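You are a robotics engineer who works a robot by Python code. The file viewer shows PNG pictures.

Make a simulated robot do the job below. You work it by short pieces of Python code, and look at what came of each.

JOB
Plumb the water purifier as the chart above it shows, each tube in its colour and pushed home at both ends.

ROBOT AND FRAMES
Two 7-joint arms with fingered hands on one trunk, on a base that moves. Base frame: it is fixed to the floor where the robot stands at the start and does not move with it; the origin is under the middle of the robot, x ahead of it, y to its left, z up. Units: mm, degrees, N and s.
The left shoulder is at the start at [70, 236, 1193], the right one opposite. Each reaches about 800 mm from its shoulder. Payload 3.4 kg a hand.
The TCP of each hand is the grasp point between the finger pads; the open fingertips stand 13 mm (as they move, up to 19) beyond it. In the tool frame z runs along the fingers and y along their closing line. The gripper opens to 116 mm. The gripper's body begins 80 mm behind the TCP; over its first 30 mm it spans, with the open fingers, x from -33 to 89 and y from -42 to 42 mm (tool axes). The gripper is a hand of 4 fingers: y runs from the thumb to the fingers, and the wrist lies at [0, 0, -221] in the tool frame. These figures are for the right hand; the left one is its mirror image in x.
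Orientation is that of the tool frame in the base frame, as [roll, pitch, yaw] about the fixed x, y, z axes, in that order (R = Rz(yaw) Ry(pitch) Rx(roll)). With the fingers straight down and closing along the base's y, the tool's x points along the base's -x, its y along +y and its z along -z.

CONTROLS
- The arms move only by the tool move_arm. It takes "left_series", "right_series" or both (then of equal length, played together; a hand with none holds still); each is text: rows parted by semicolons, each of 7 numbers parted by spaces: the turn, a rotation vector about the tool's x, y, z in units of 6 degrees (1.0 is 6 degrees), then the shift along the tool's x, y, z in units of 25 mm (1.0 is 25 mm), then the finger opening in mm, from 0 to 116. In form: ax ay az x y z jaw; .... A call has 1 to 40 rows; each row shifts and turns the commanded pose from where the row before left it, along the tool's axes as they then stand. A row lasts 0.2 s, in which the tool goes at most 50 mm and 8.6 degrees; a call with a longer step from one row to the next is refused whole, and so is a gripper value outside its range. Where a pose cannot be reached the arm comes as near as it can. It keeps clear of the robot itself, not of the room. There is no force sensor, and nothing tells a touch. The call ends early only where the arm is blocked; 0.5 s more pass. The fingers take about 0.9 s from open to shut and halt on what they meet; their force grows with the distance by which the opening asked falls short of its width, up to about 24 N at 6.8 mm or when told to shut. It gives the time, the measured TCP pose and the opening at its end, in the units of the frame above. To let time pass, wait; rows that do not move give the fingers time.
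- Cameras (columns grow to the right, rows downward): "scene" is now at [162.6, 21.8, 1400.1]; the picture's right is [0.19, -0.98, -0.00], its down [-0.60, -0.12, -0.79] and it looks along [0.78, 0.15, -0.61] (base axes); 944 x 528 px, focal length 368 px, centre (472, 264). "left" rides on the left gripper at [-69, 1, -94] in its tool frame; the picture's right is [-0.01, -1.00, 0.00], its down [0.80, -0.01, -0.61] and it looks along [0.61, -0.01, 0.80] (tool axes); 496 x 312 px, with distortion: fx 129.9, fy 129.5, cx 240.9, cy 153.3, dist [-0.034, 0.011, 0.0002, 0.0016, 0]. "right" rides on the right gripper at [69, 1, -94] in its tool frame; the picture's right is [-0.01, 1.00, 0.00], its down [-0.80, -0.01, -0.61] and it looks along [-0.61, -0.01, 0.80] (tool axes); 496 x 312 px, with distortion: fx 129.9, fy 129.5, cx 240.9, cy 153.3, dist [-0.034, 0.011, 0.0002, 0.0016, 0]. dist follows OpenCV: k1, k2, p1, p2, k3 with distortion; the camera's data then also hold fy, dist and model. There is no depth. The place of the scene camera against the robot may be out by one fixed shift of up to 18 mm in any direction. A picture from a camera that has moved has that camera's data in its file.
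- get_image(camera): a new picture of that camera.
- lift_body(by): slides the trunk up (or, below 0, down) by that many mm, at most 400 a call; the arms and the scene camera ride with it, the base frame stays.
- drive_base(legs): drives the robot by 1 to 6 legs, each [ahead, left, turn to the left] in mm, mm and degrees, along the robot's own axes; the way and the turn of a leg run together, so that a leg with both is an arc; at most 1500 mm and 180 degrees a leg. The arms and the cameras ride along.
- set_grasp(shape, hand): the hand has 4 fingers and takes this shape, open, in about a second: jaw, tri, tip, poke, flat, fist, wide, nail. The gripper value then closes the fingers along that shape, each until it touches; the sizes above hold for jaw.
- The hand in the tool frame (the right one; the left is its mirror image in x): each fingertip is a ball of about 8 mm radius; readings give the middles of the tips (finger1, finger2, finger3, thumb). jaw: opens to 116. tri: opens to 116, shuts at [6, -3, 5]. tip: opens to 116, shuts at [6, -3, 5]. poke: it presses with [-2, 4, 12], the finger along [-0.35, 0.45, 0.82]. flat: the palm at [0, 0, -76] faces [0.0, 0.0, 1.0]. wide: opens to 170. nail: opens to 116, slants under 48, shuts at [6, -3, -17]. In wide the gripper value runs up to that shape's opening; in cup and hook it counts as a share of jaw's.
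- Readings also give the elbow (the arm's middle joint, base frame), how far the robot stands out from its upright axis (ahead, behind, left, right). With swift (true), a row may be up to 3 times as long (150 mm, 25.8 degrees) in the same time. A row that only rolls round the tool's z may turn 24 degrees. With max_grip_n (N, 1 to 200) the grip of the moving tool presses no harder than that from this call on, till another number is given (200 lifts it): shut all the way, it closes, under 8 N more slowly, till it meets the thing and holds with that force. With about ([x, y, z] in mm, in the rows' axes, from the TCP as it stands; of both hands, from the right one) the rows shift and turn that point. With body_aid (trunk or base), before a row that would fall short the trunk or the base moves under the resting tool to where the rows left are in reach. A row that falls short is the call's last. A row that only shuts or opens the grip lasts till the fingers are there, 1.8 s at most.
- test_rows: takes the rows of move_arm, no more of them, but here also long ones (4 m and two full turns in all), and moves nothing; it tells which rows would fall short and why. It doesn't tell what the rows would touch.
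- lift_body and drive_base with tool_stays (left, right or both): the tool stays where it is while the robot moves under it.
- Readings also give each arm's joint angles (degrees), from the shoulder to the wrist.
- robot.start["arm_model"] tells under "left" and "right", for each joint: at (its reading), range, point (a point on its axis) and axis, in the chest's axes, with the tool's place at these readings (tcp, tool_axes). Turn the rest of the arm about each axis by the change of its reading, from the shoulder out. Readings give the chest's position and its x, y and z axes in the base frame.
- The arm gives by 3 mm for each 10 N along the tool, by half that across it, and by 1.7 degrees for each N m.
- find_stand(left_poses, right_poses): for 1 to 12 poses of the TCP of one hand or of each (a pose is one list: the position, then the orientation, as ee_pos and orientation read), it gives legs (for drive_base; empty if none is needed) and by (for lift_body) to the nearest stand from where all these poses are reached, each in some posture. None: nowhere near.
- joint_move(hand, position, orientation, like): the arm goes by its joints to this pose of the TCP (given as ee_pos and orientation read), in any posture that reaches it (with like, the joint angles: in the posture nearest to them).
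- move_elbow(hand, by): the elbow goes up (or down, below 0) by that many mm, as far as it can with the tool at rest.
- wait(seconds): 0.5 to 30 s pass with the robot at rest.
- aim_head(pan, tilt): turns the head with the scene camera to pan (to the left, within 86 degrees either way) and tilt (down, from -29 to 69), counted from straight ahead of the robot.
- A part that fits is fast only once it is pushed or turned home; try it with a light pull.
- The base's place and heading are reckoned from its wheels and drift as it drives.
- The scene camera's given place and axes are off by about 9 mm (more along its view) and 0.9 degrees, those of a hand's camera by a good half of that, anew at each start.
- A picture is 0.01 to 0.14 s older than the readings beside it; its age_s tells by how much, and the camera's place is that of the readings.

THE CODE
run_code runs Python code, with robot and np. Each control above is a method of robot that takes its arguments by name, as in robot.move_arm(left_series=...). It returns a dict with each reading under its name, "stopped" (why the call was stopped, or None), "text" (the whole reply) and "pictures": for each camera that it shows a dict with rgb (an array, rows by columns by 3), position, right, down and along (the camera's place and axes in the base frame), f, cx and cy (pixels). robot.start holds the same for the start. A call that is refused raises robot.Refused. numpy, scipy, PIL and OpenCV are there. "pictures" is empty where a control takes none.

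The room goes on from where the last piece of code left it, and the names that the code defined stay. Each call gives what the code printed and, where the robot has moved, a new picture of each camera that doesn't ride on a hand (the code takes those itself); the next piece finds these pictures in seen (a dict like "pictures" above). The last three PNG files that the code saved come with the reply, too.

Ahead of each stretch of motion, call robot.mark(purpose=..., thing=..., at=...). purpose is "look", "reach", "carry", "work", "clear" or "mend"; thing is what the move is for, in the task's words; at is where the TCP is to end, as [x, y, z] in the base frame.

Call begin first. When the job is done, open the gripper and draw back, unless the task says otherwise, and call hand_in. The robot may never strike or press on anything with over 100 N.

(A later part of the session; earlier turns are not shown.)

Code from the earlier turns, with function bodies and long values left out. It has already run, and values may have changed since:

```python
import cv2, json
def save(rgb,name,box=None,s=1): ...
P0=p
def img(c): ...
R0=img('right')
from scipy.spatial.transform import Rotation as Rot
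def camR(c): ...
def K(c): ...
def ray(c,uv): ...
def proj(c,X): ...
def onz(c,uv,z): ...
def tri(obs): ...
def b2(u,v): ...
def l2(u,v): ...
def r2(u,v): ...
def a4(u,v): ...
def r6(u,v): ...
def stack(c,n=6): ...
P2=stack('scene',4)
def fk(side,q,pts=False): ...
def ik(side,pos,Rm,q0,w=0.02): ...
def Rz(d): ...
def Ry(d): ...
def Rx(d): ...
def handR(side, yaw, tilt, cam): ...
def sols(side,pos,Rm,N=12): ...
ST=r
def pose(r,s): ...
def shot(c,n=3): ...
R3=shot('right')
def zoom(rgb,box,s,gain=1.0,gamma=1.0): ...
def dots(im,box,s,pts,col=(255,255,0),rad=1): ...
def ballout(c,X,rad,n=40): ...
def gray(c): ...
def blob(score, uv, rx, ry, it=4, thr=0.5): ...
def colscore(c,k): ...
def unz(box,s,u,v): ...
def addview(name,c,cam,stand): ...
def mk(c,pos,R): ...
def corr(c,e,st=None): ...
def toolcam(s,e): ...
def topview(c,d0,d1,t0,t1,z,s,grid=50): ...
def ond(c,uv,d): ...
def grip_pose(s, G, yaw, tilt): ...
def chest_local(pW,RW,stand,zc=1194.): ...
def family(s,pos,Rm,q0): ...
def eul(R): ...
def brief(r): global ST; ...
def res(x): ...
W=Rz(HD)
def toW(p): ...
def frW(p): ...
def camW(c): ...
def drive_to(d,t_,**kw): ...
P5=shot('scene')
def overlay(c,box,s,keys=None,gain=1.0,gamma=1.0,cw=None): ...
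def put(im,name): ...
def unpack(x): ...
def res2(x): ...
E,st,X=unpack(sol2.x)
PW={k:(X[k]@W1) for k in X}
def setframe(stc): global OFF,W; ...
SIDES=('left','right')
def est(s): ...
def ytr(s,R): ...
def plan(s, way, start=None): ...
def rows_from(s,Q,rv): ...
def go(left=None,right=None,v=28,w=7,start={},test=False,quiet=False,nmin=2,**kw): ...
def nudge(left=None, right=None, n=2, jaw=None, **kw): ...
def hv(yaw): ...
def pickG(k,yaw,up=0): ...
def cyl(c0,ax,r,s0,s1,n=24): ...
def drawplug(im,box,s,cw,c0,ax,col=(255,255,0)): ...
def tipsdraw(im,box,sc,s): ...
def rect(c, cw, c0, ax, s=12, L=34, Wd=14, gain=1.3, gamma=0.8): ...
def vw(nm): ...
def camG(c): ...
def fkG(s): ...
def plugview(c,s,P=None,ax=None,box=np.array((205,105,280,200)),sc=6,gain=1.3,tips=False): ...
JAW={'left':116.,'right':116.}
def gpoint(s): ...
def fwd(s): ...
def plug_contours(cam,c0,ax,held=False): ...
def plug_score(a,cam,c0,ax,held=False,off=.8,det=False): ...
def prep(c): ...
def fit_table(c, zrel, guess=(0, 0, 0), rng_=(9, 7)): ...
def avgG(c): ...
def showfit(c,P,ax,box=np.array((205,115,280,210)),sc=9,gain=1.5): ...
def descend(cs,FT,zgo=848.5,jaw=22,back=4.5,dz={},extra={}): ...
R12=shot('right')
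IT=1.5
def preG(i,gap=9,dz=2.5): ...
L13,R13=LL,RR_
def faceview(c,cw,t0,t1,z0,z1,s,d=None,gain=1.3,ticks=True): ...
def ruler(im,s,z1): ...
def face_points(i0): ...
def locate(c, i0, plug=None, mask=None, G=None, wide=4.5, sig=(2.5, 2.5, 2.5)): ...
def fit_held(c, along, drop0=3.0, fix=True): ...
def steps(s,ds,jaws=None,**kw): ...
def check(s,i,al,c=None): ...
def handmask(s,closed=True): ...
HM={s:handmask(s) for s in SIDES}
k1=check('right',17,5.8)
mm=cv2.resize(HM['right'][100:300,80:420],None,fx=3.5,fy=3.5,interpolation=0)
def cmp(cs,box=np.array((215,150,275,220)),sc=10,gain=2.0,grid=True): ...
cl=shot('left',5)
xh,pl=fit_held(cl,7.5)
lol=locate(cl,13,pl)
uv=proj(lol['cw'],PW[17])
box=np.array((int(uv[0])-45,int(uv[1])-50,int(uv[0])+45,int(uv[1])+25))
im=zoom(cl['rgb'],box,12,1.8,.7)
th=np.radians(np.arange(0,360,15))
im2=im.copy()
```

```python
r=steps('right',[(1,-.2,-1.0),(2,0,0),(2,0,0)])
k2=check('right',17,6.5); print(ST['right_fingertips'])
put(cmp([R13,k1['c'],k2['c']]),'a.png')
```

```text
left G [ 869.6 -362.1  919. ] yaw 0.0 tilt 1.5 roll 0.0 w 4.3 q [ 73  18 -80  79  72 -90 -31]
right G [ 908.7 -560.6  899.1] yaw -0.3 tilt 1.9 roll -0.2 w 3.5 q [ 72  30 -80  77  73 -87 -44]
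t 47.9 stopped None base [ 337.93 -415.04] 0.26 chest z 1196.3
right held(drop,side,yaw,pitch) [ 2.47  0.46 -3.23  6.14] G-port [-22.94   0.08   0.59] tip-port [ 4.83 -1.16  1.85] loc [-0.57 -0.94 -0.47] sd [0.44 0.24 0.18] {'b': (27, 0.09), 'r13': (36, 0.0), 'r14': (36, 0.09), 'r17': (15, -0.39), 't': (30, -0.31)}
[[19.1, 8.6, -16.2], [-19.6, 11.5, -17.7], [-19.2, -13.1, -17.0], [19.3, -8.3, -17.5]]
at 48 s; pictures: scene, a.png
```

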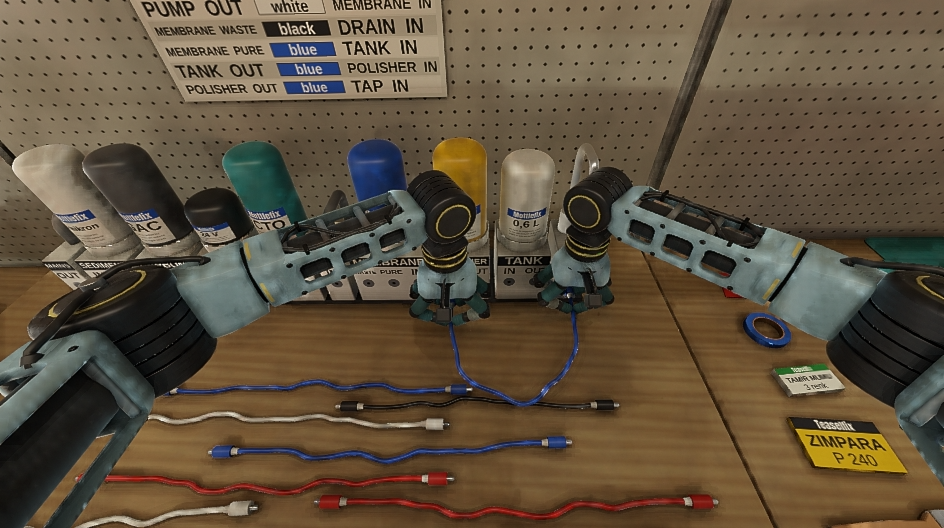

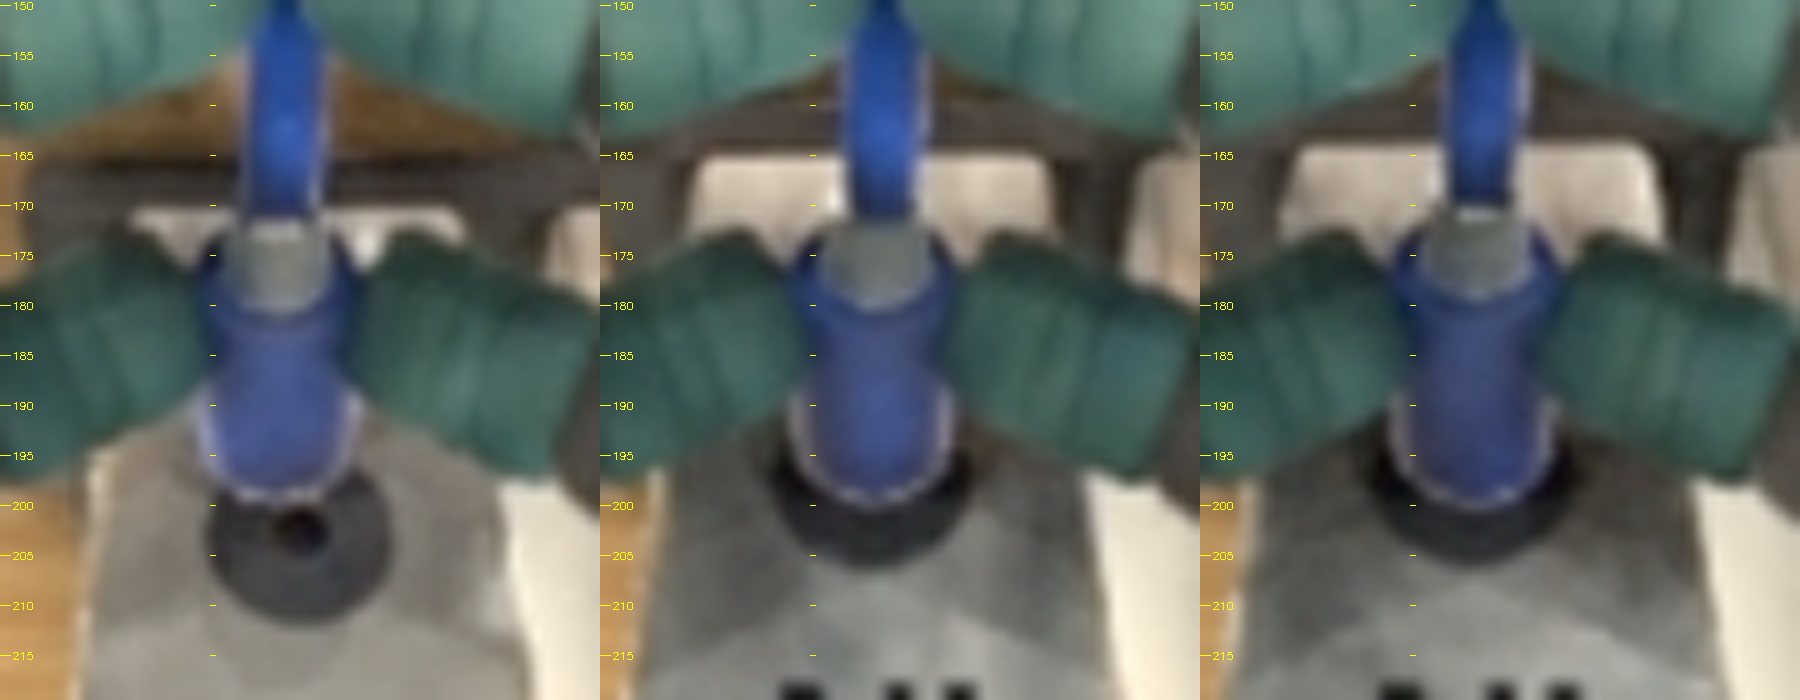

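```python
PP=shot('scene')
put(np.hstack([zoom(P0['rgb'],(630,110,700,210),7,1.2),zoom(P2['rgb'],(555,90,625,190),7,1.2),zoom(P5['rgb'],(550,130,620,230),7,1.2),zoom(PP['rgb'],(550,130,620,230),7,1.2)]),'a.png')
put(np.hstack([zoom(R0['rgb'],(215,205,250,255),14,1.2),zoom(R3['rgb'],(220,170,255,220),14,1.2)]),'b.png')
print(r['text'])
```

```text
t: 47.9
left_ee_pos: [919.6, -75.2, 901.9]
left_orientation: [180.0, -1.5, 18.3]
left_width: 4.3
left_shape: nail
left_fingertips: [[-18.9, 9.2, -17.3], [18.4, 13.7, -18.1], [19.5, -13.0, -17.9], [-18.0, -7.9, -17.3]]
left_joint angles: [73.4, 18.4, -80.3, 79.4, 72.5, -90.4, -30.7]
left_elbow: [665.7, 100.9, 1124.5]
right_ee_pos: [1019.0, -251.4, 881.9]
right_orientation: [-179.8, 1.9, -162.0]
right_width: 3.5
right_shape: nail
right_fingertips: [[19.1, 8.6, -16.2], [-19.6, 11.5, -17.7], [-19.2, -13.1, -17.0], [19.3, -8.3, -17.5]]
right_joint angles: [72.1, 29.9, -79.5, 76.6, 73.1, -86.6, -43.8]
right_elbow: [855.3, -513.4, 1125.1]
right joints allow a turn about the tool's z of: [220.0, -120.0]
trunk travel left (down, up): [-701.0, 239.0]
robot x, y, heading: [448.9, -286.2, 18.6]
stands out: [596.0, 263.0, 364.0, 419.0]
chest position: [450.9, -283.8, 1196.3]
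chest axes: [[0.9484, 0.317, -0.001], [-0.317, 0.9484, 0.0004], [0.001, 0.0, 1.0]]
head pan, tilt: [0.0, 45.0]
at 48 s; pictures: a.png, b.png
```

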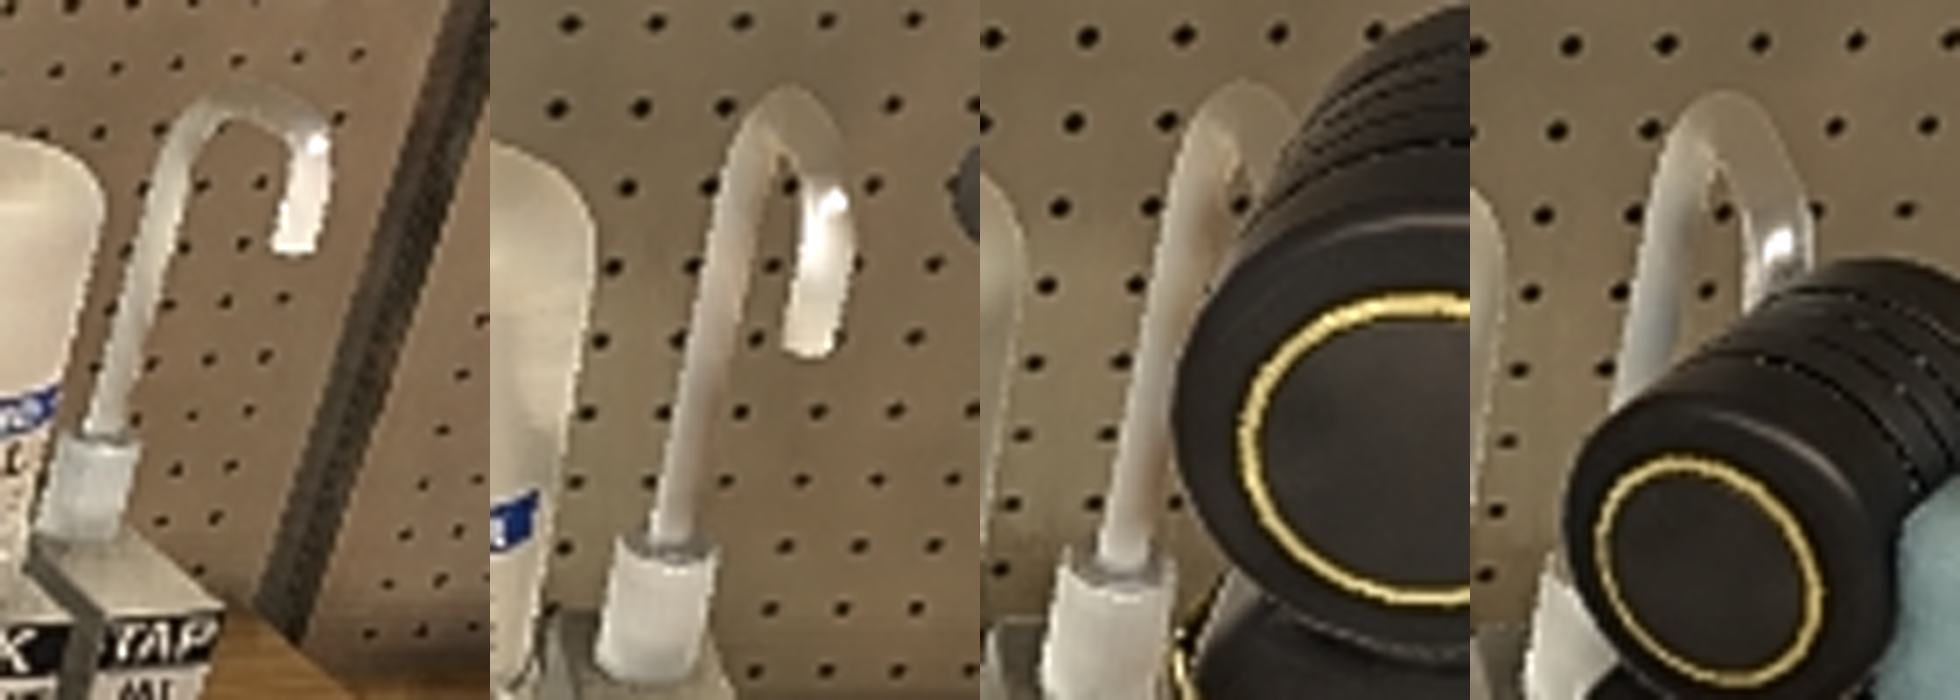

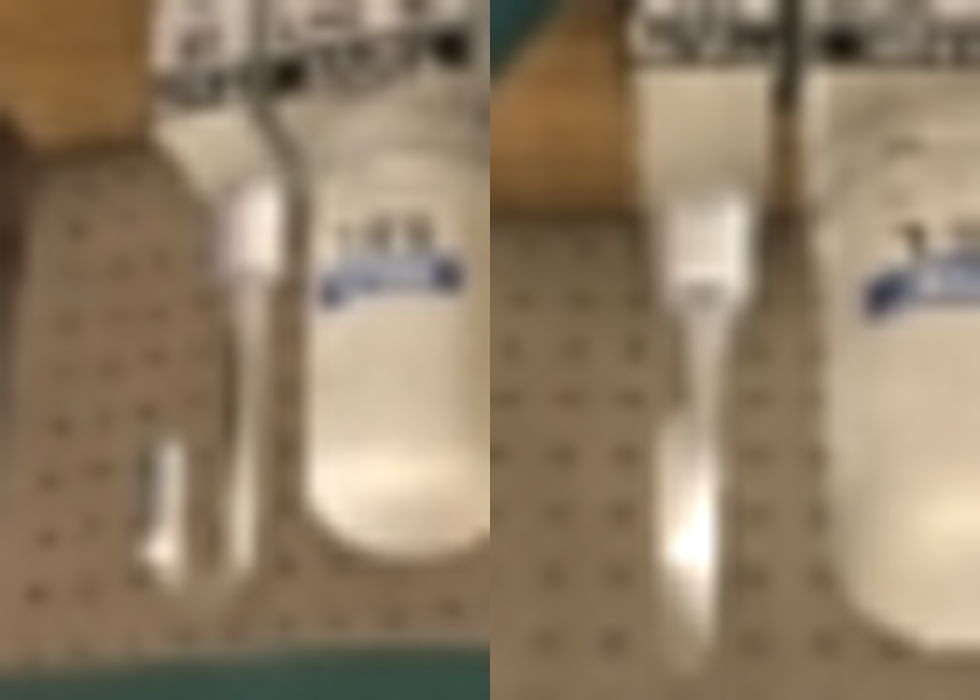

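```python
print('spout end',tri([(vw('P0'),unz((630,110),7,294,250)),(vw('P2'),unz((555,90),7,808-490,350)),(vw('R0'),unz((215,205),14,160,445))]))
print('spout bend',tri([(vw('P0'),unz((630,110),7,310,165)),(vw('P2'),unz((555,90),7,830-490,230))]))
print('stem foot',tri([(vw('P0'),unz((630,110),7,103,433)),(vw('P2'),unz((555,90),7,671-490,543)),(vw('P5'),unz((550,130),7,1122-980,565))]))
print('top',tri([(vw('P0'),unz((630,110),7,243,100)),(vw('P2'),unz((555,90),7,788-490,110))]))
for s in SIDES:
    pf,Rf,Pj=fk(s,ST[s+'_joint angles'],True); A=np.array(ST['chest axes']).T
    q=ST[s+'_joint angles']; q2=list(q); q2[5]+=1
    ax=Rot.from_matrix(fk(s,q2)[1]@Rf.T).as_rotvec(); ax/=np.linalg.norm(ax)
    wr=toW(A@Pj[5]+ST['chest position']); axw=W.T@A@ax; print(s,'wrist',wr,'axis',axw)
    cw=camW(PP); e1=np.cross(axw,[0,0,1.]); e1/=np.linalg.norm(e1); th=np.radians(np.arange(0,360,10))
    box=np.array((545,150,665,250)) if s=='right' else np.array((385,150,505,250)); im=zoom(PP['rgb'],box,8,1.6,.7)
    for o in (-40,40): dots(im,box,8,proj(cw,wr+o*axw+32*(np.outer(np.cos(th),e1)+np.outer(np.sin(th),[0,0,1]))),(255,0,0) if o<0 else (0,255,0),2)
    put(im,'a.png' if s=='left' else 'b.png')
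```

```text
spout end (array([ 925.66, -564.33, 1093.42]), [array([ 0.2, -0.1]), array([ 0.2, -0.4]), array([ 0.1, -0.2])])
spout bend (array([ 932.18, -564.91, 1118.5 ]), [array([-0., -0.]), array([0., 0.])])
stem foot (array([1000.17, -563.4 ,  999.18]), [array([0.1, 0.1]), array([-0.1,  0.1]), array([-0. , -0.3])])
top (array([ 973.97, -562.57, 1128.23]), [array([-0.1, -0.5]), array([0.1, 0.8])])
left wrist [ 844.   -363.59 1123.47] axis [-0.86 -0.51 -0.02]
right wrist [ 880.69 -562.53 1105.25] axis [ 0.72 -0.7   0.03]
at 48 s; pictures: a.png, b.png
```

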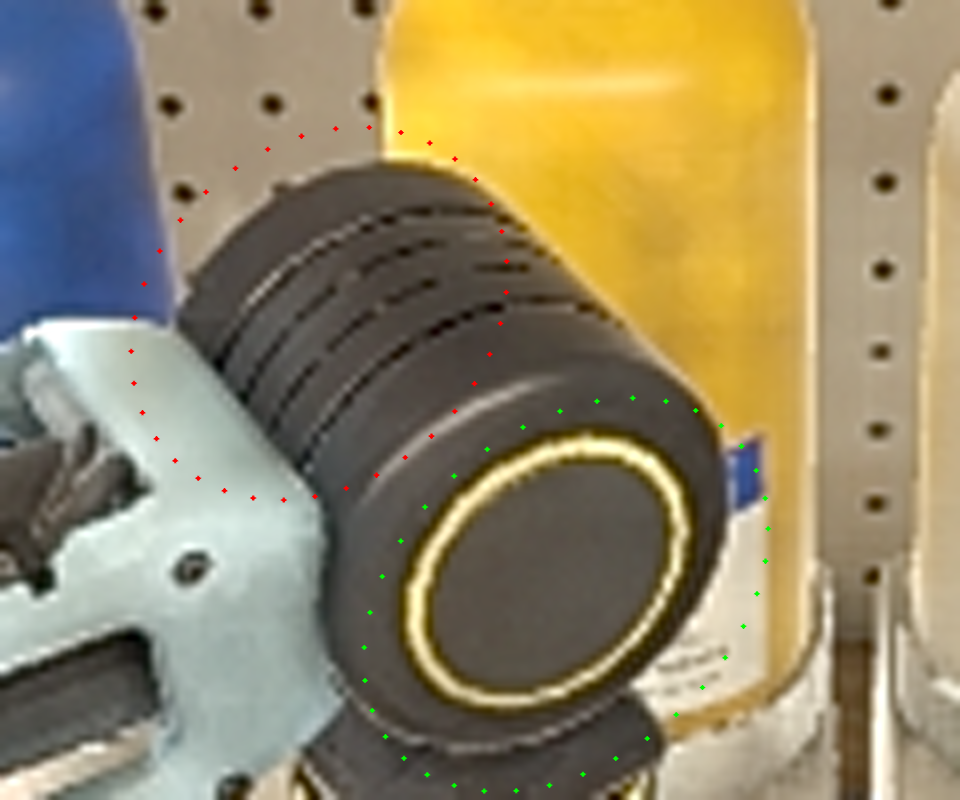

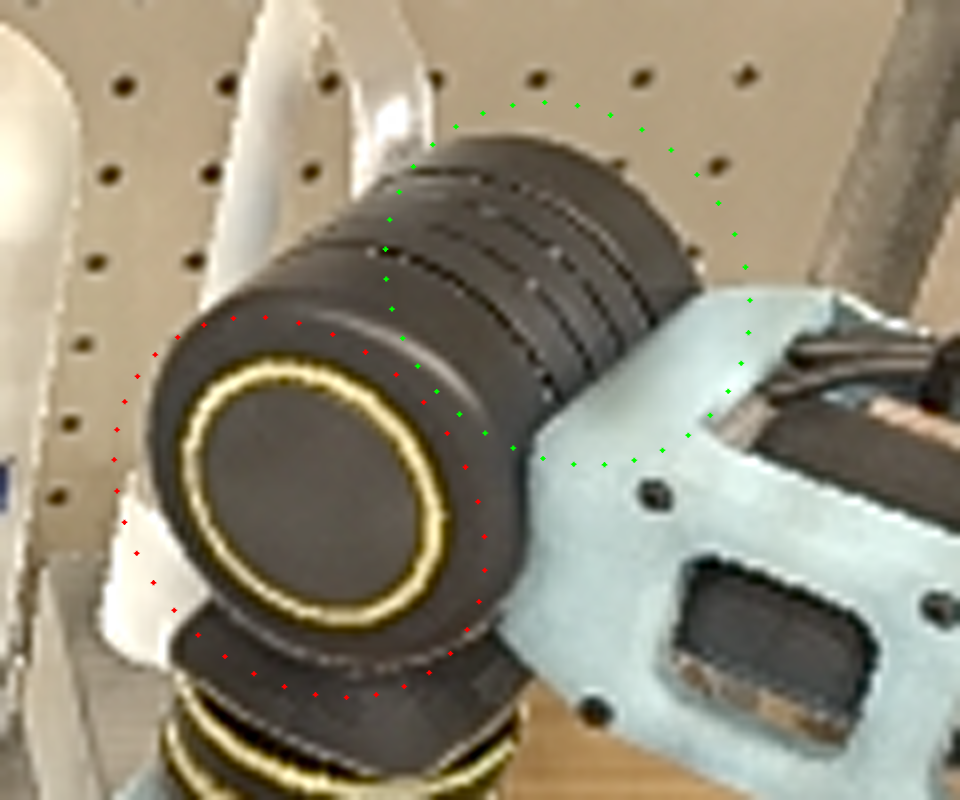

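```python
def turn_about(s,P_tool,rotvecW,shiftW,n):
    # turn by a bench-frame rotation vector (deg) about a tool point while shifting it
    R=est(s)[1]; rows=[]; T=-R@P_tool; Rp=R
    for k in range(1,n+1):
        Rn=Rot.from_rotvec(np.radians(rotvecW)*k/n).as_matrix()@R; Tn=np.asarray(shiftW,float)*k/n-Rn@P_tool
        rows.append(' '.join('%.4f'%v for v in np.r_[np.degrees(Rot.from_matrix(Rp.T@Rn).as_rotvec())/6,Rp.T@(Tn-T)/25])+' %.1f'%JAW[s]); T,Rp=Tn,Rn
    r=robot.move_arm(**{s+'_series':';'.join(rows)}); brief(r); return r
robot.mark(purpose="mend",thing="blue tube into TAP IN",at=frW(PW[17]-[42,0,14]).tolist())
r=turn_about('right',gpoint('right')+[-28,0,1.5],np.array([10.,0,0]),[-3,0,0],4)
k3=check('right',17,6.5); print(ST['right_fingertips'],ST['chest position'],ST['chest axes'])
put(cmp([k1['c'],k2['c'],k3['c']]),'a.png')
```

```text
left G [ 871.3 -362.5  915.9] yaw 0.0 tilt 1.5 roll 0.0 w 4.3 q [ 73  18 -80  80  72 -90 -30]
right G [ 908.7 -563.   899.2] yaw -0.6 tilt 1.9 roll 9.4 w 3.5 q [ 69  35 -75  79  78 -81 -48]
t 49.1 stopped None base [ 338.12 -415.1 ] 0.26 chest z 1195.4
right held(drop,side,yaw,pitch) [ 2.42  0.97 -2.93  5.92] G-port [-23.37  -0.71   1.16] tip-port [ 4.42 -1.52  2.28] loc [-0.27 -0.93 -0.1 ] sd [0.47 0.26 0.2 ] {'b': (27, 0.1), 'r13': (36, 0.05), 'r14': (36, 0.1), 'r16': (11, -0.01), 'r17': (12, -0.5), 't': (45, -0.2)}
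[[19.1, 8.6, -16.2], [-19.6, 11.5, -17.7], [-19.2, -13.1, -17.0], [19.3, -8.3, -17.5]] [451.5, -282.3, 1195.4] [[0.9483, 0.3173, -0.0027], [-0.3173, 0.9483, 0.0005], [0.0028, 0.0003, 1.0]]
at 49 s; pictures: scene, a.png
```

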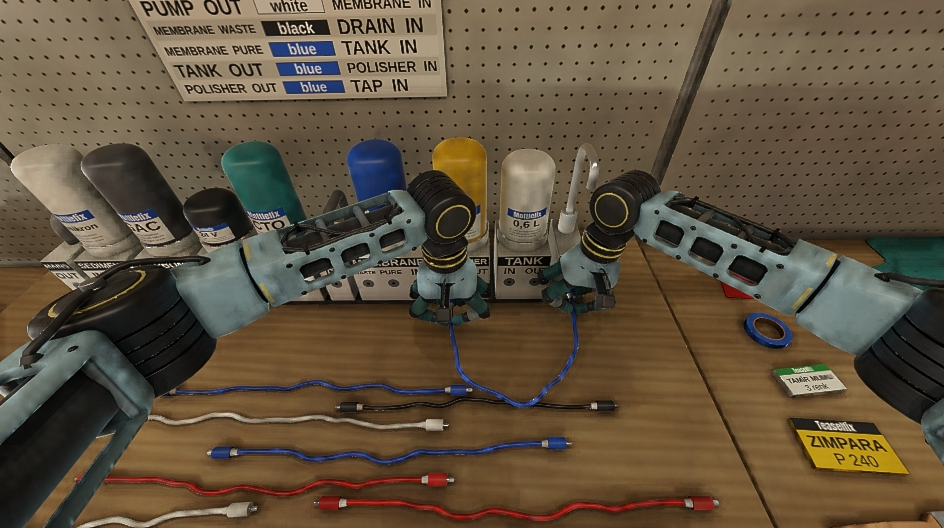

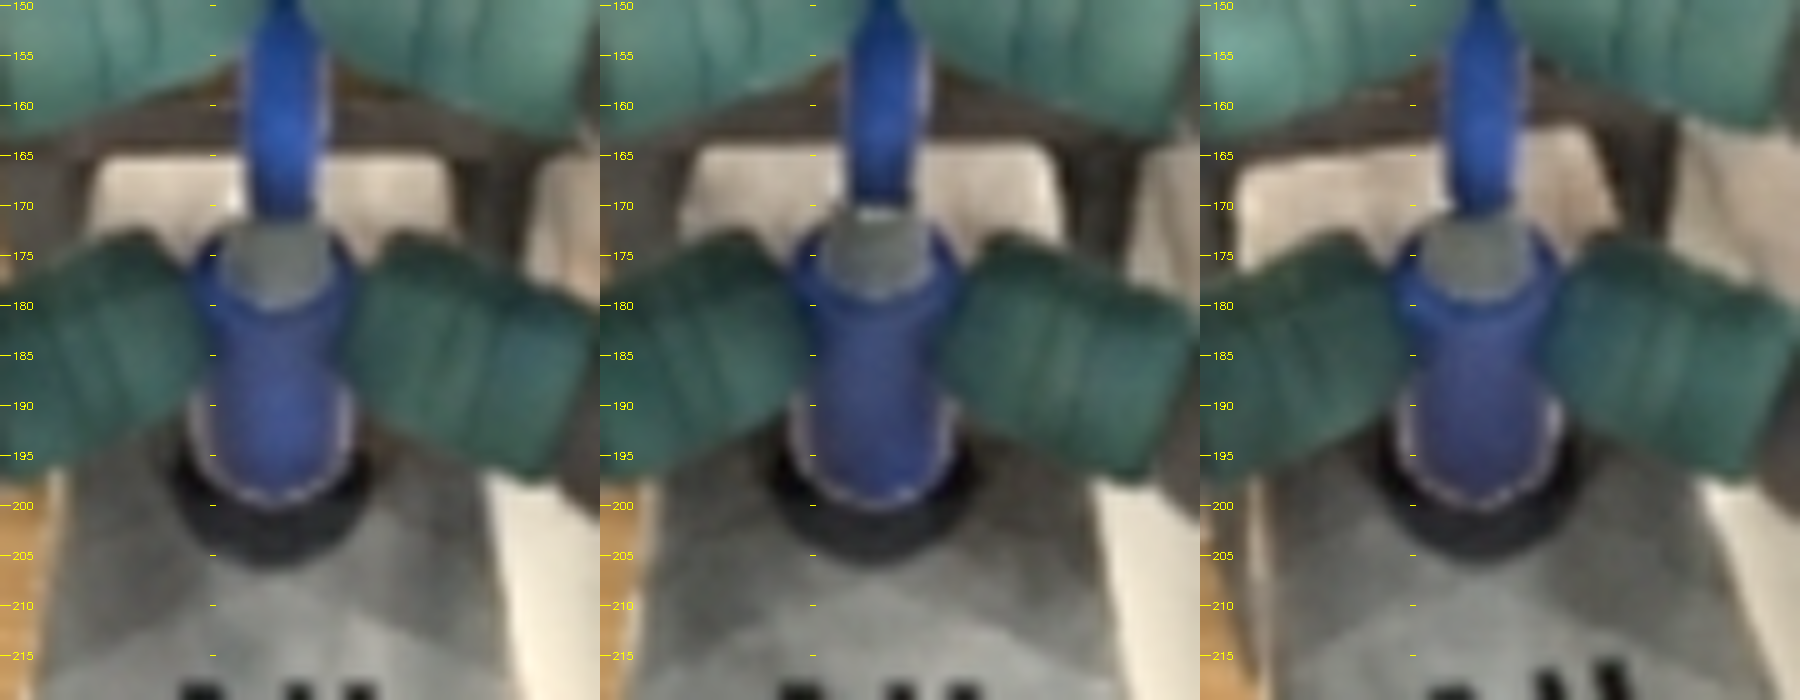

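```python
robot.mark(purpose="work",thing="blue tube into TAP IN",at=frW(PW[17]-[37,0,14]).tolist())
r=steps('right',[(2,.3,0),(2,0,0)])
k4=check('right',17,6.5); print(ST['right_fingertips'],ST['chest position'],ST['chest axes'])
put(cmp([k2['c'],k3['c'],k4['c']]),'a.png')
```

```text
left G [ 869.3 -362.8  918.3] yaw 0.0 tilt 1.5 roll 0.0 w 4.3 q [ 73  18 -80  80  72 -90 -31]
right G [ 908.6 -561.8  899.8] yaw -0.5 tilt 1.9 roll 9.6 w 3.5 q [ 69  34 -75  78  78 -81 -48]
t 49.9 stopped None base [ 337.93 -415.04] 0.26 chest z 1195.2
right held(drop,side,yaw,pitch) [ 2.76  0.37 -2.51  5.86] G-port [-22.72  -0.17   1.01] tip-port [ 5.08 -1.35  1.69] loc [-0.46 -0.7  -0.18] sd [0.47 0.26 0.19] {'b': (28, 0.0), 'r13': (36, 0.01), 'r14': (36, 0.05), 'r16': (11, -0.01), 'r17': (13, -0.4), 't': (45, -0.2)}
[[19.1, 8.6, -16.2], [-19.6, 11.5, -17.7], [-19.2, -13.1, -17.0], [19.3, -8.3, -17.5]] [450.5, -284.2, 1195.2] [[0.9485, 0.3169, -0.0013], [-0.3169, 0.9485, 0.0005], [0.0014, -0.0001, 1.0]]
at 50 s; pictures: scene, a.png
```

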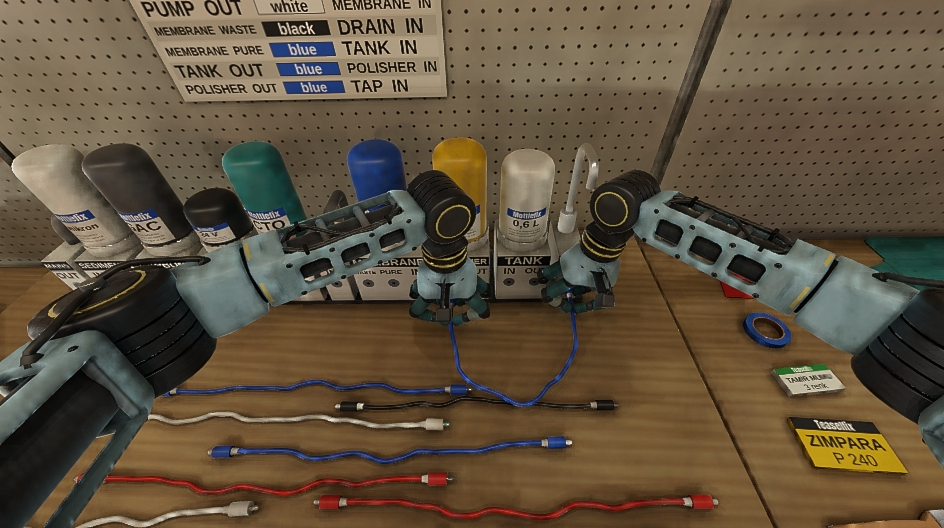

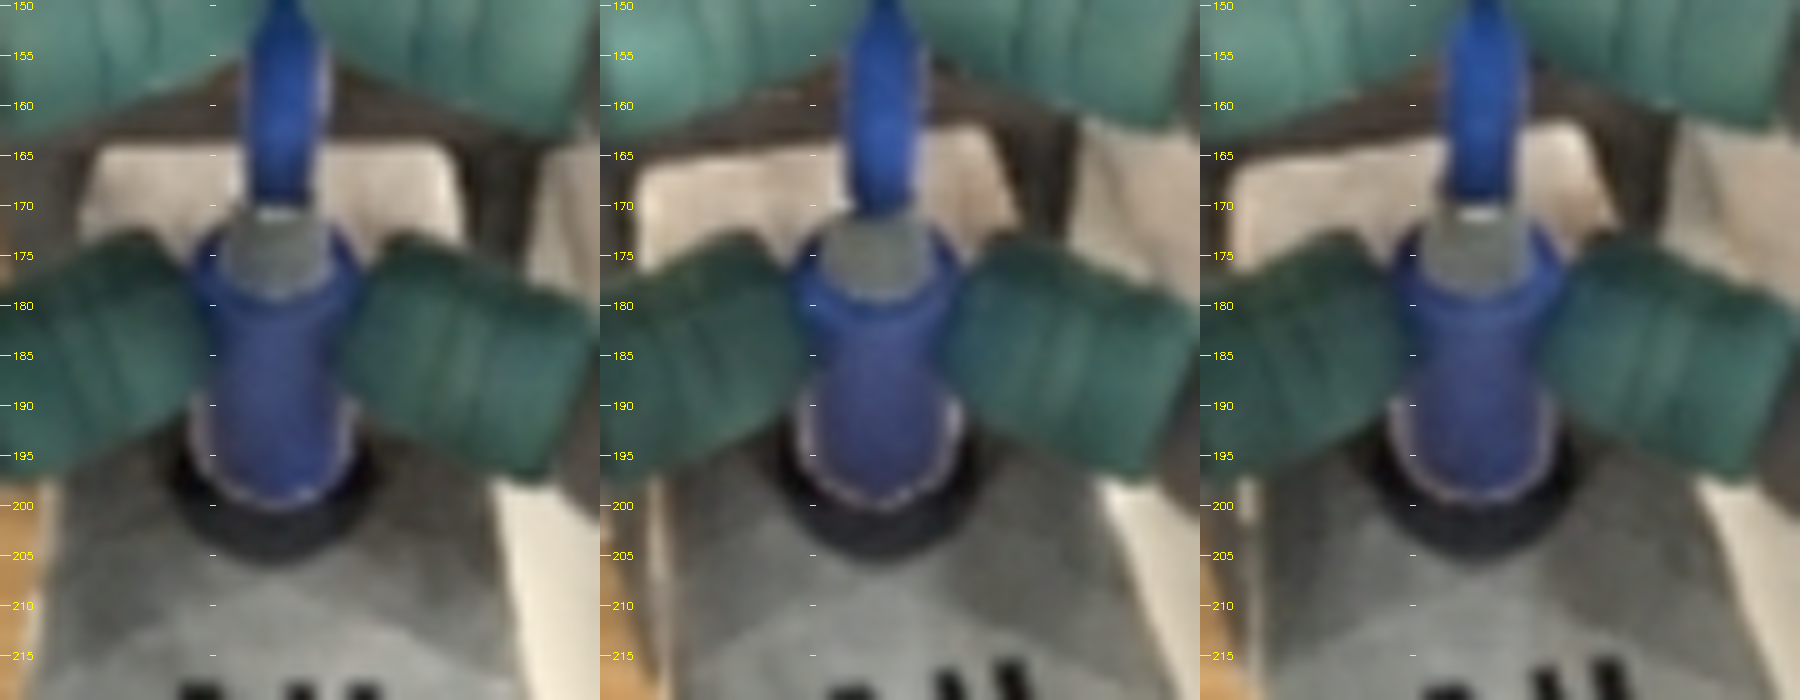

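```python
def load(): 
    A=np.array(ST['chest axes']); return 'pitch %.4f'%A[0,2]
r=steps('right',[(0,0,2),(1.5,0,0),(1.5,0,0)],max_grip_n=8)
k5=check('right',17,5.5); print(ST['right_fingertips'],load())
put(cmp([k3['c'],k4['c'],k5['c']]),'a.png')
```

```text
left G [ 870.5 -362.3  916.8] yaw 0.0 tilt 1.5 roll 0.0 w 4.3 q [ 73  18 -80  79  72 -90 -31]
right G [ 912.  -562.8  901.3] yaw -0.6 tilt 1.9 roll 9.6 w 3.5 q [ 69  34 -75  77  78 -81 -48]
t 51.0 stopped None base [ 338.02 -415.07] 0.26 chest z 1195.2
right held(drop,side,yaw,pitch) [ 2.69  0.06 -1.95  1.82] G-port [-19.35  -0.5    2.56] tip-port [ 7.66 -1.32  1.41] loc [-0.78 -0.76 -0.33] sd [0.58 0.32 0.22] {'b': (27, 0.0), 'r13': (36, 0.0), 'r14': (36, 0.0), 'r16': (7, -0.1), 'r17': (2, 0.4), 't': (46, -0.11)}
[[19.1, 8.6, -16.2], [-19.6, 11.5, -17.7], [-19.2, -13.1, -17.0], [19.3, -8.3, -17.5]] pitch -0.0017
at 51 s; pictures: scene, a.png
```

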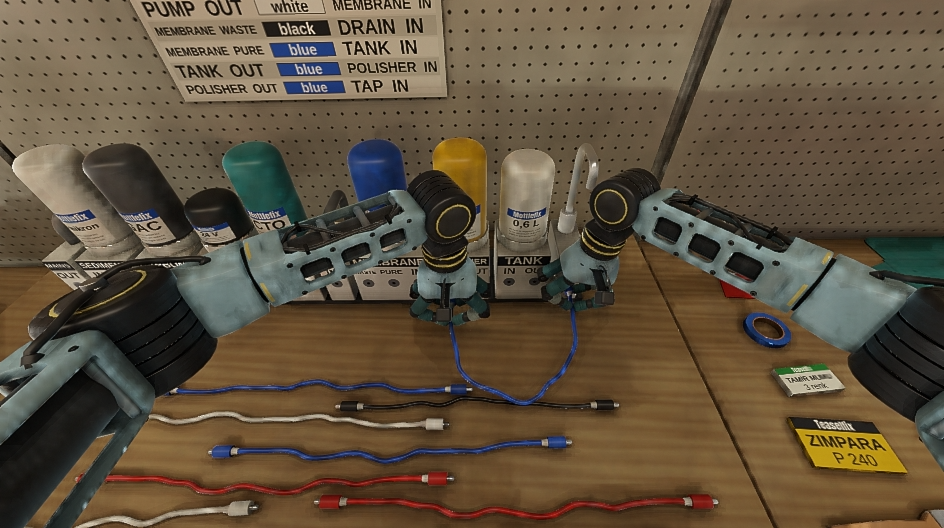

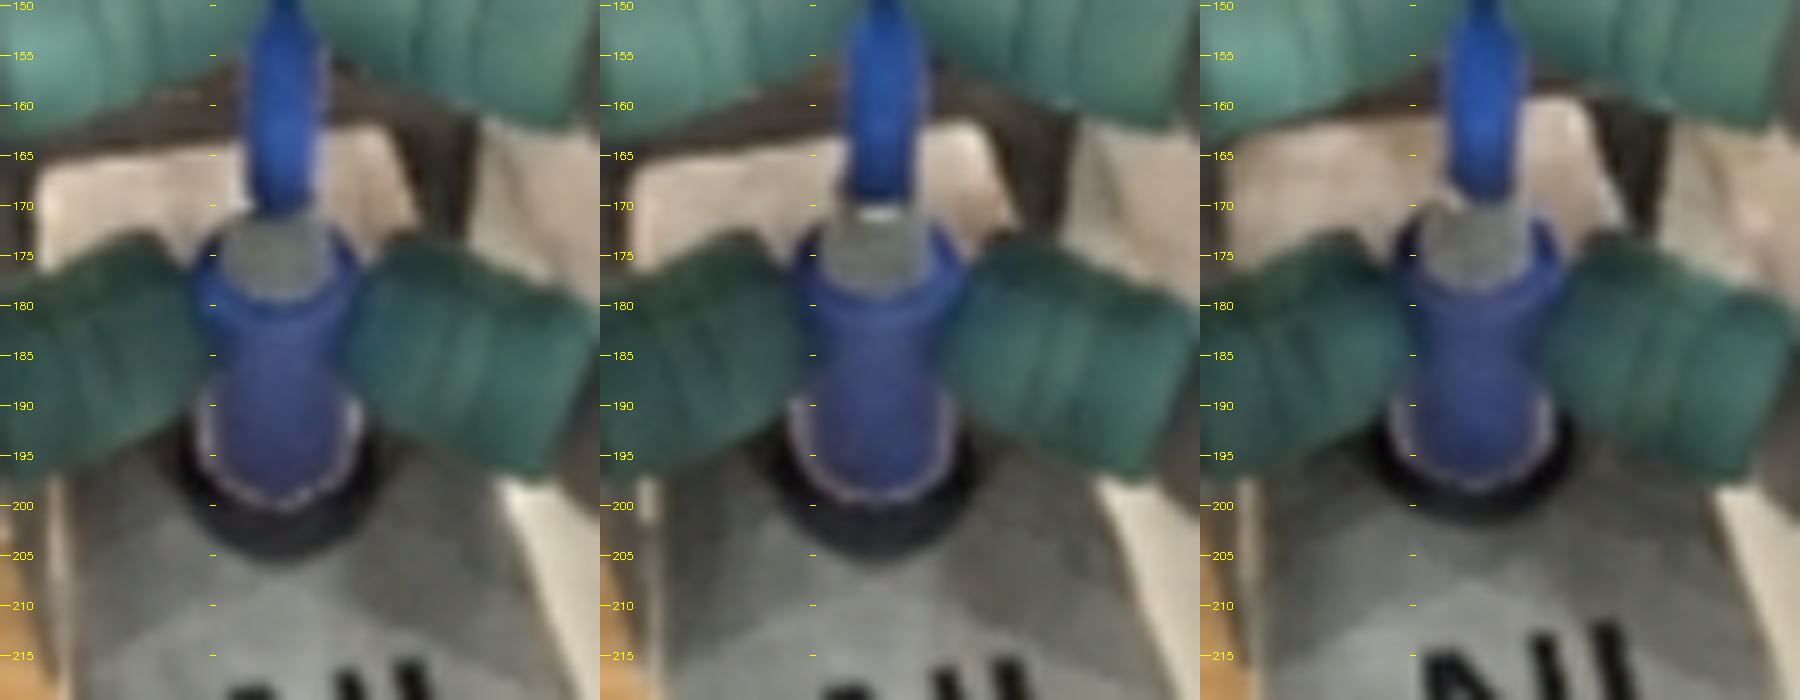

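```python
r=steps('right',[(1.5,0.3,0),(1.5,0,0),(1.5,0,0)])
k6=check('right',17,5.5); print(ST['right_fingertips'],load())
put(cmp([k4['c'],k5['c'],k6['c']]),'a.png')
```

```text
left G [ 870.9 -363.2  918.3] yaw 0.0 tilt 1.5 roll 0.0 w 3.8 q [ 73  18 -80  79  72 -90 -31]
right G [ 914.8 -563.7  901.5] yaw -0.5 tilt 1.9 roll 9.7 w 3.5 q [ 69  33 -75  76  78 -81 -49]
t 52.0 stopped None base [ 337.93 -415.04] 0.26 chest z 1195.2
right held(drop,side,yaw,pitch) [ 3.15  0.13 -2.23  1.27] G-port [-16.6   -0.63   2.65] tip-port [10.43 -1.33  0.73] loc [-0.17 -0.68 -0.14] sd [0.63 0.35 0.23] {'b': (28, -0.01), 'r13': (36, 0.1), 'r14': (36, 0.05), 'r16': (6, -0.15), 'r17': (1, 0.4), 't': (47, -0.1)}
[[19.1, 8.6, -16.2], [-18.9, 12.2, -19.4], [-19.2, -13.1, -17.0], [19.3, -8.3, -17.5]] pitch -0.0002
at 52 s; pictures: scene, a.png
```

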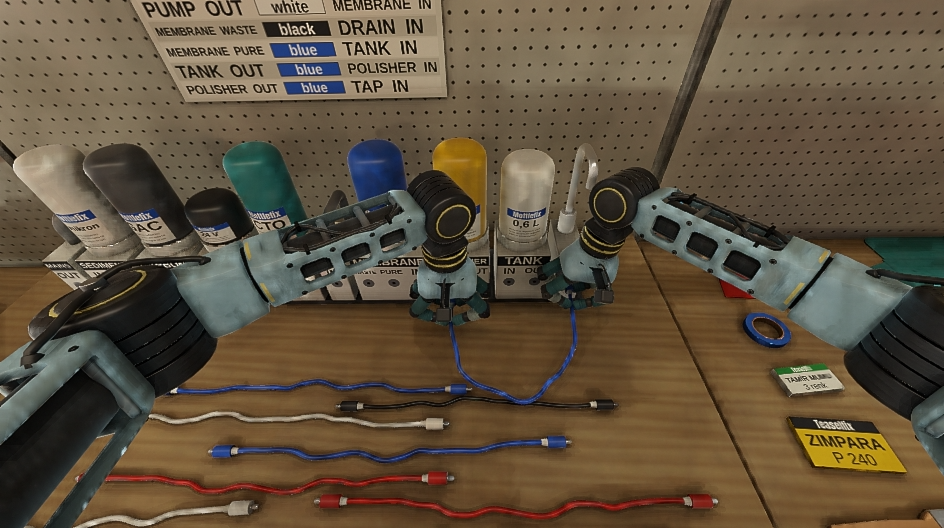

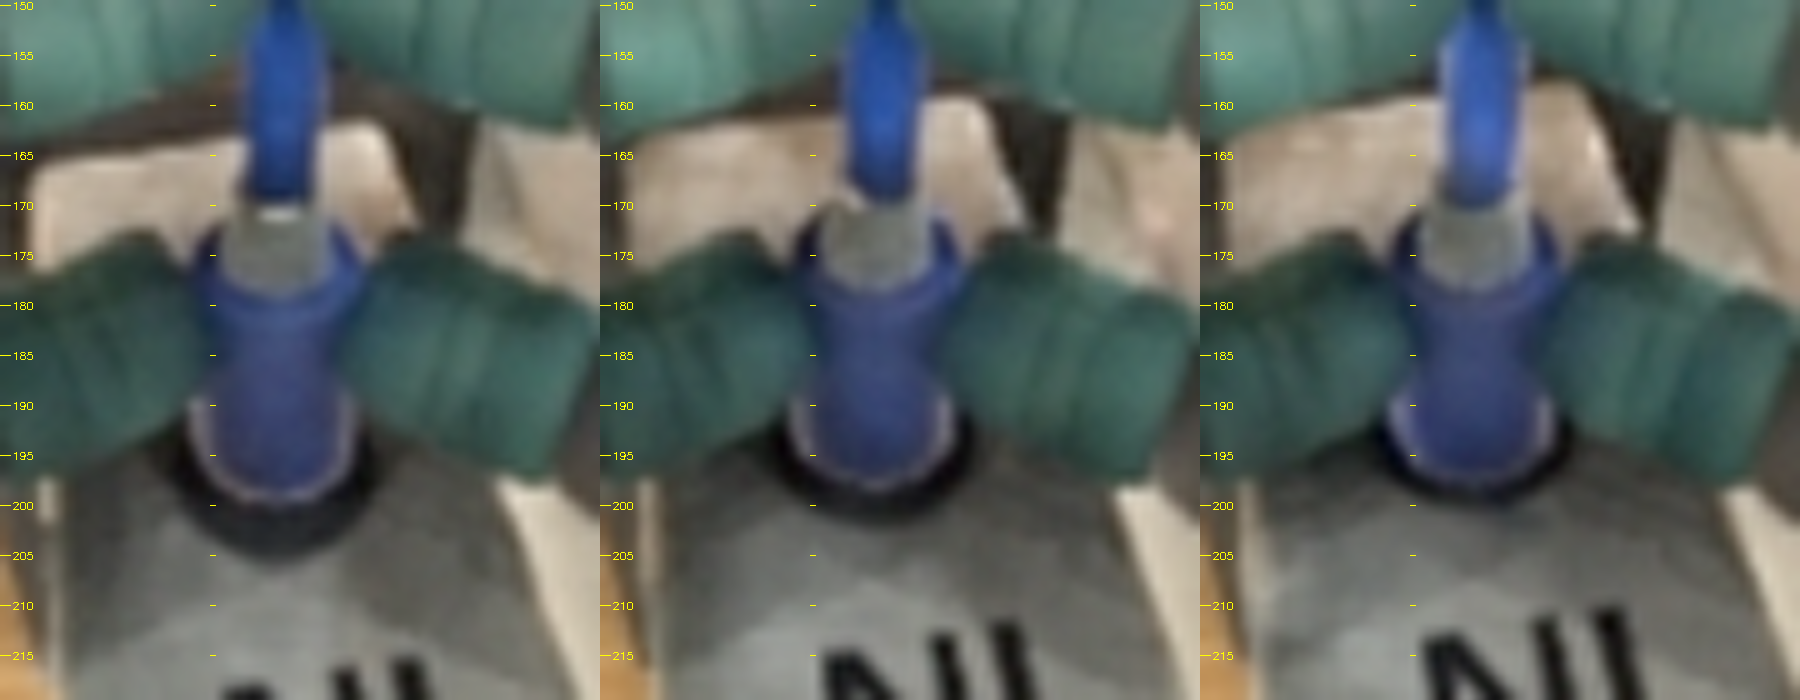

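```python
r=steps('right',[(-3.5,0,0),(-2,0,0),(-2,0,0)])
k7=check('right',17,5.0); print(ST['right_fingertips'],load())
put(cmp([k5['c'],k6['c'],k7['c']]),'a.png')
```

```text
left G [ 873.2 -363.1  916.7] yaw 0.0 tilt 1.4 roll 0.2 w 3.8 q [ 73  18 -80  80  72 -90 -30]
right G [ 912.  -563.2  901.7] yaw -0.5 tilt 1.9 roll 9.7 w 3.5 q [ 69  34 -74  78  78 -82 -48]
t 52.9 stopped None base [ 338.15 -415.  ] 0.26 chest z 1195.2
right held(drop,side,yaw,pitch) [ 2.38  0.21 -1.81  1.24] G-port [-18.33  -1.15   3.25] tip-port [ 8.19 -1.75  2.16] loc [-0.51 -0.54  0.14] sd [0.63 0.39 0.23] {'b': (28, 0.0), 'r13': (36, 0.01), 'r14': (36, 0.09), 'r16': (7, -0.24), 't': (46, -0.11)}
[[19.1, 8.6, -16.2], [-20.0, 12.5, -18.1], [-19.2, -13.1, -17.0], [19.3, -8.3, -17.5]] pitch -0.0032
at 53 s; pictures: scene, a.png
```

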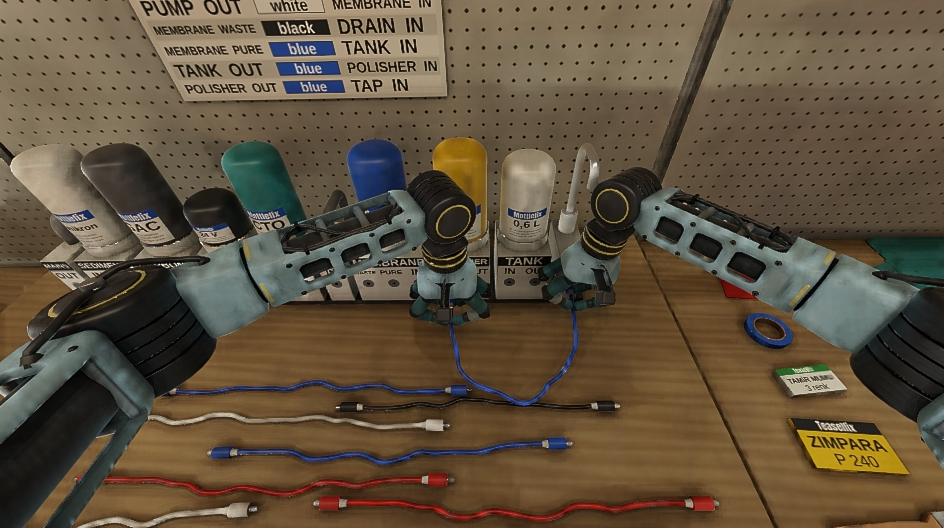

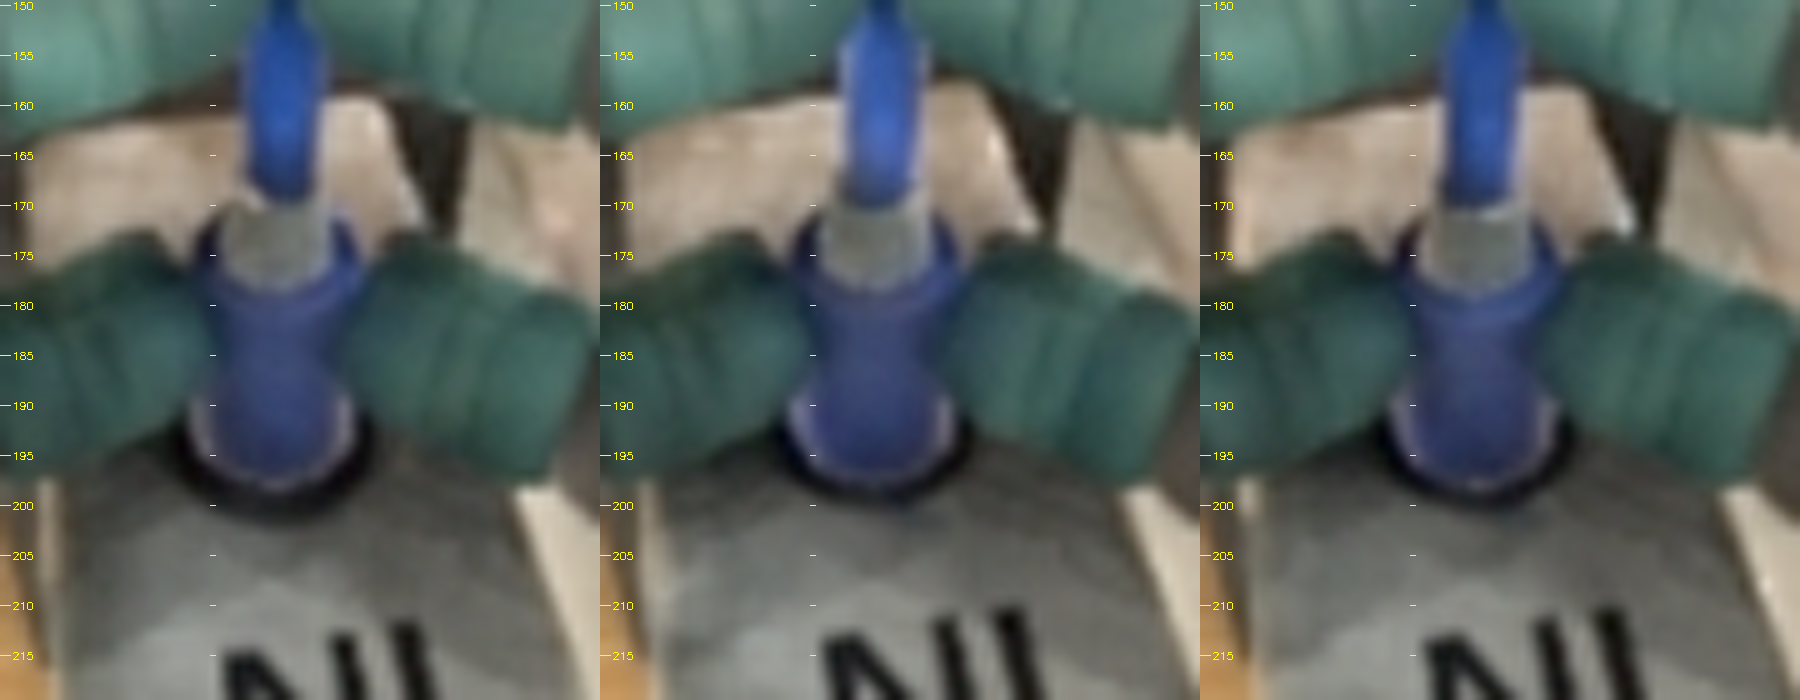

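```python
robot.mark(purpose="clear",thing="blue tube",at=frW([850,-640,960]).tolist())
r=steps('right',[(1.5,0,0)],[26])
cr=shot('right')
G,R=est('right')
robot.mark(purpose="carry",thing="blue tube into POLISHER OUT",at=frW(PW[14]-[56,0,14]).tolist())
GL=est('left')[0]
r=go(right=[(G+[-3,-5,30],0,IT,28),((875,-625,965),-12,1,28),((860,-640,970),-20,1,28)],left=[(GL+[0,0,0],0,IT,0),(PW[14]+[-44,8,6],0,IT,0),(PW[14]+[-36.5,0,2.2],0,IT,0)],v=22)
k8=check('left',14,7.5); print(load()); PP=shot('scene'); cr2=shot('right')
put(np.hstack([k8['im'],zoom(PP['rgb'],(540,250,610,320),10,1.4,.8),cmp([cr],sc=10)]),'a.png')
put(zoom(cr2['rgb'],(200,100,496,260),6,1.4,.8),'b.png')
```

```text
left G [ 873.1 -363.4  916.6] yaw 0.0 tilt 1.4 roll 0.2 w 3.8 q [ 73  18 -80  80  72 -90 -30]
right G [ 915.2 -563.   900.9] yaw -0.6 tilt 1.7 roll 9.7 w 24.4 q [ 69  34 -74  77  78 -82 -49]
t 53.7 stopped None base [ 338.02 -415.07] 0.26 chest z 1195.2
left G [ 892.1 -403.2  898.5] yaw 0.1 tilt 1.5 roll -0.6 w 3.8 q [ 74   7 -81  65  71 -89 -34]
right G [ 857.3 -640.6  970. ] yaw -20.0 tilt 0.9 roll 0.4 w 27.3 q [ 76  49 -75  98  81 -95 -23]
t 56.3 stopped None base [ 338.02 -415.07] 0.26 chest z 1190.3
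left held(drop,side,yaw,pitch) [ 1.81  0.27  1.21 -0.97] G-port [-37.91   0.63   0.61] tip-port [-8.92  1.6  -1.52] loc [0.95 0.11 0.81] sd [0.12 0.13 0.19] {'b': (27, 0.2), 'r10': (36, 0.0), 'r11': (7, -0.01), 'r13': (12, -0.29), 'r14': (26, -0.1), 'r17': (12, -0.28), 't': (38, -0.31)}
pitch -0.0033
at 56 s; pictures: scene, a.png, b.png
```

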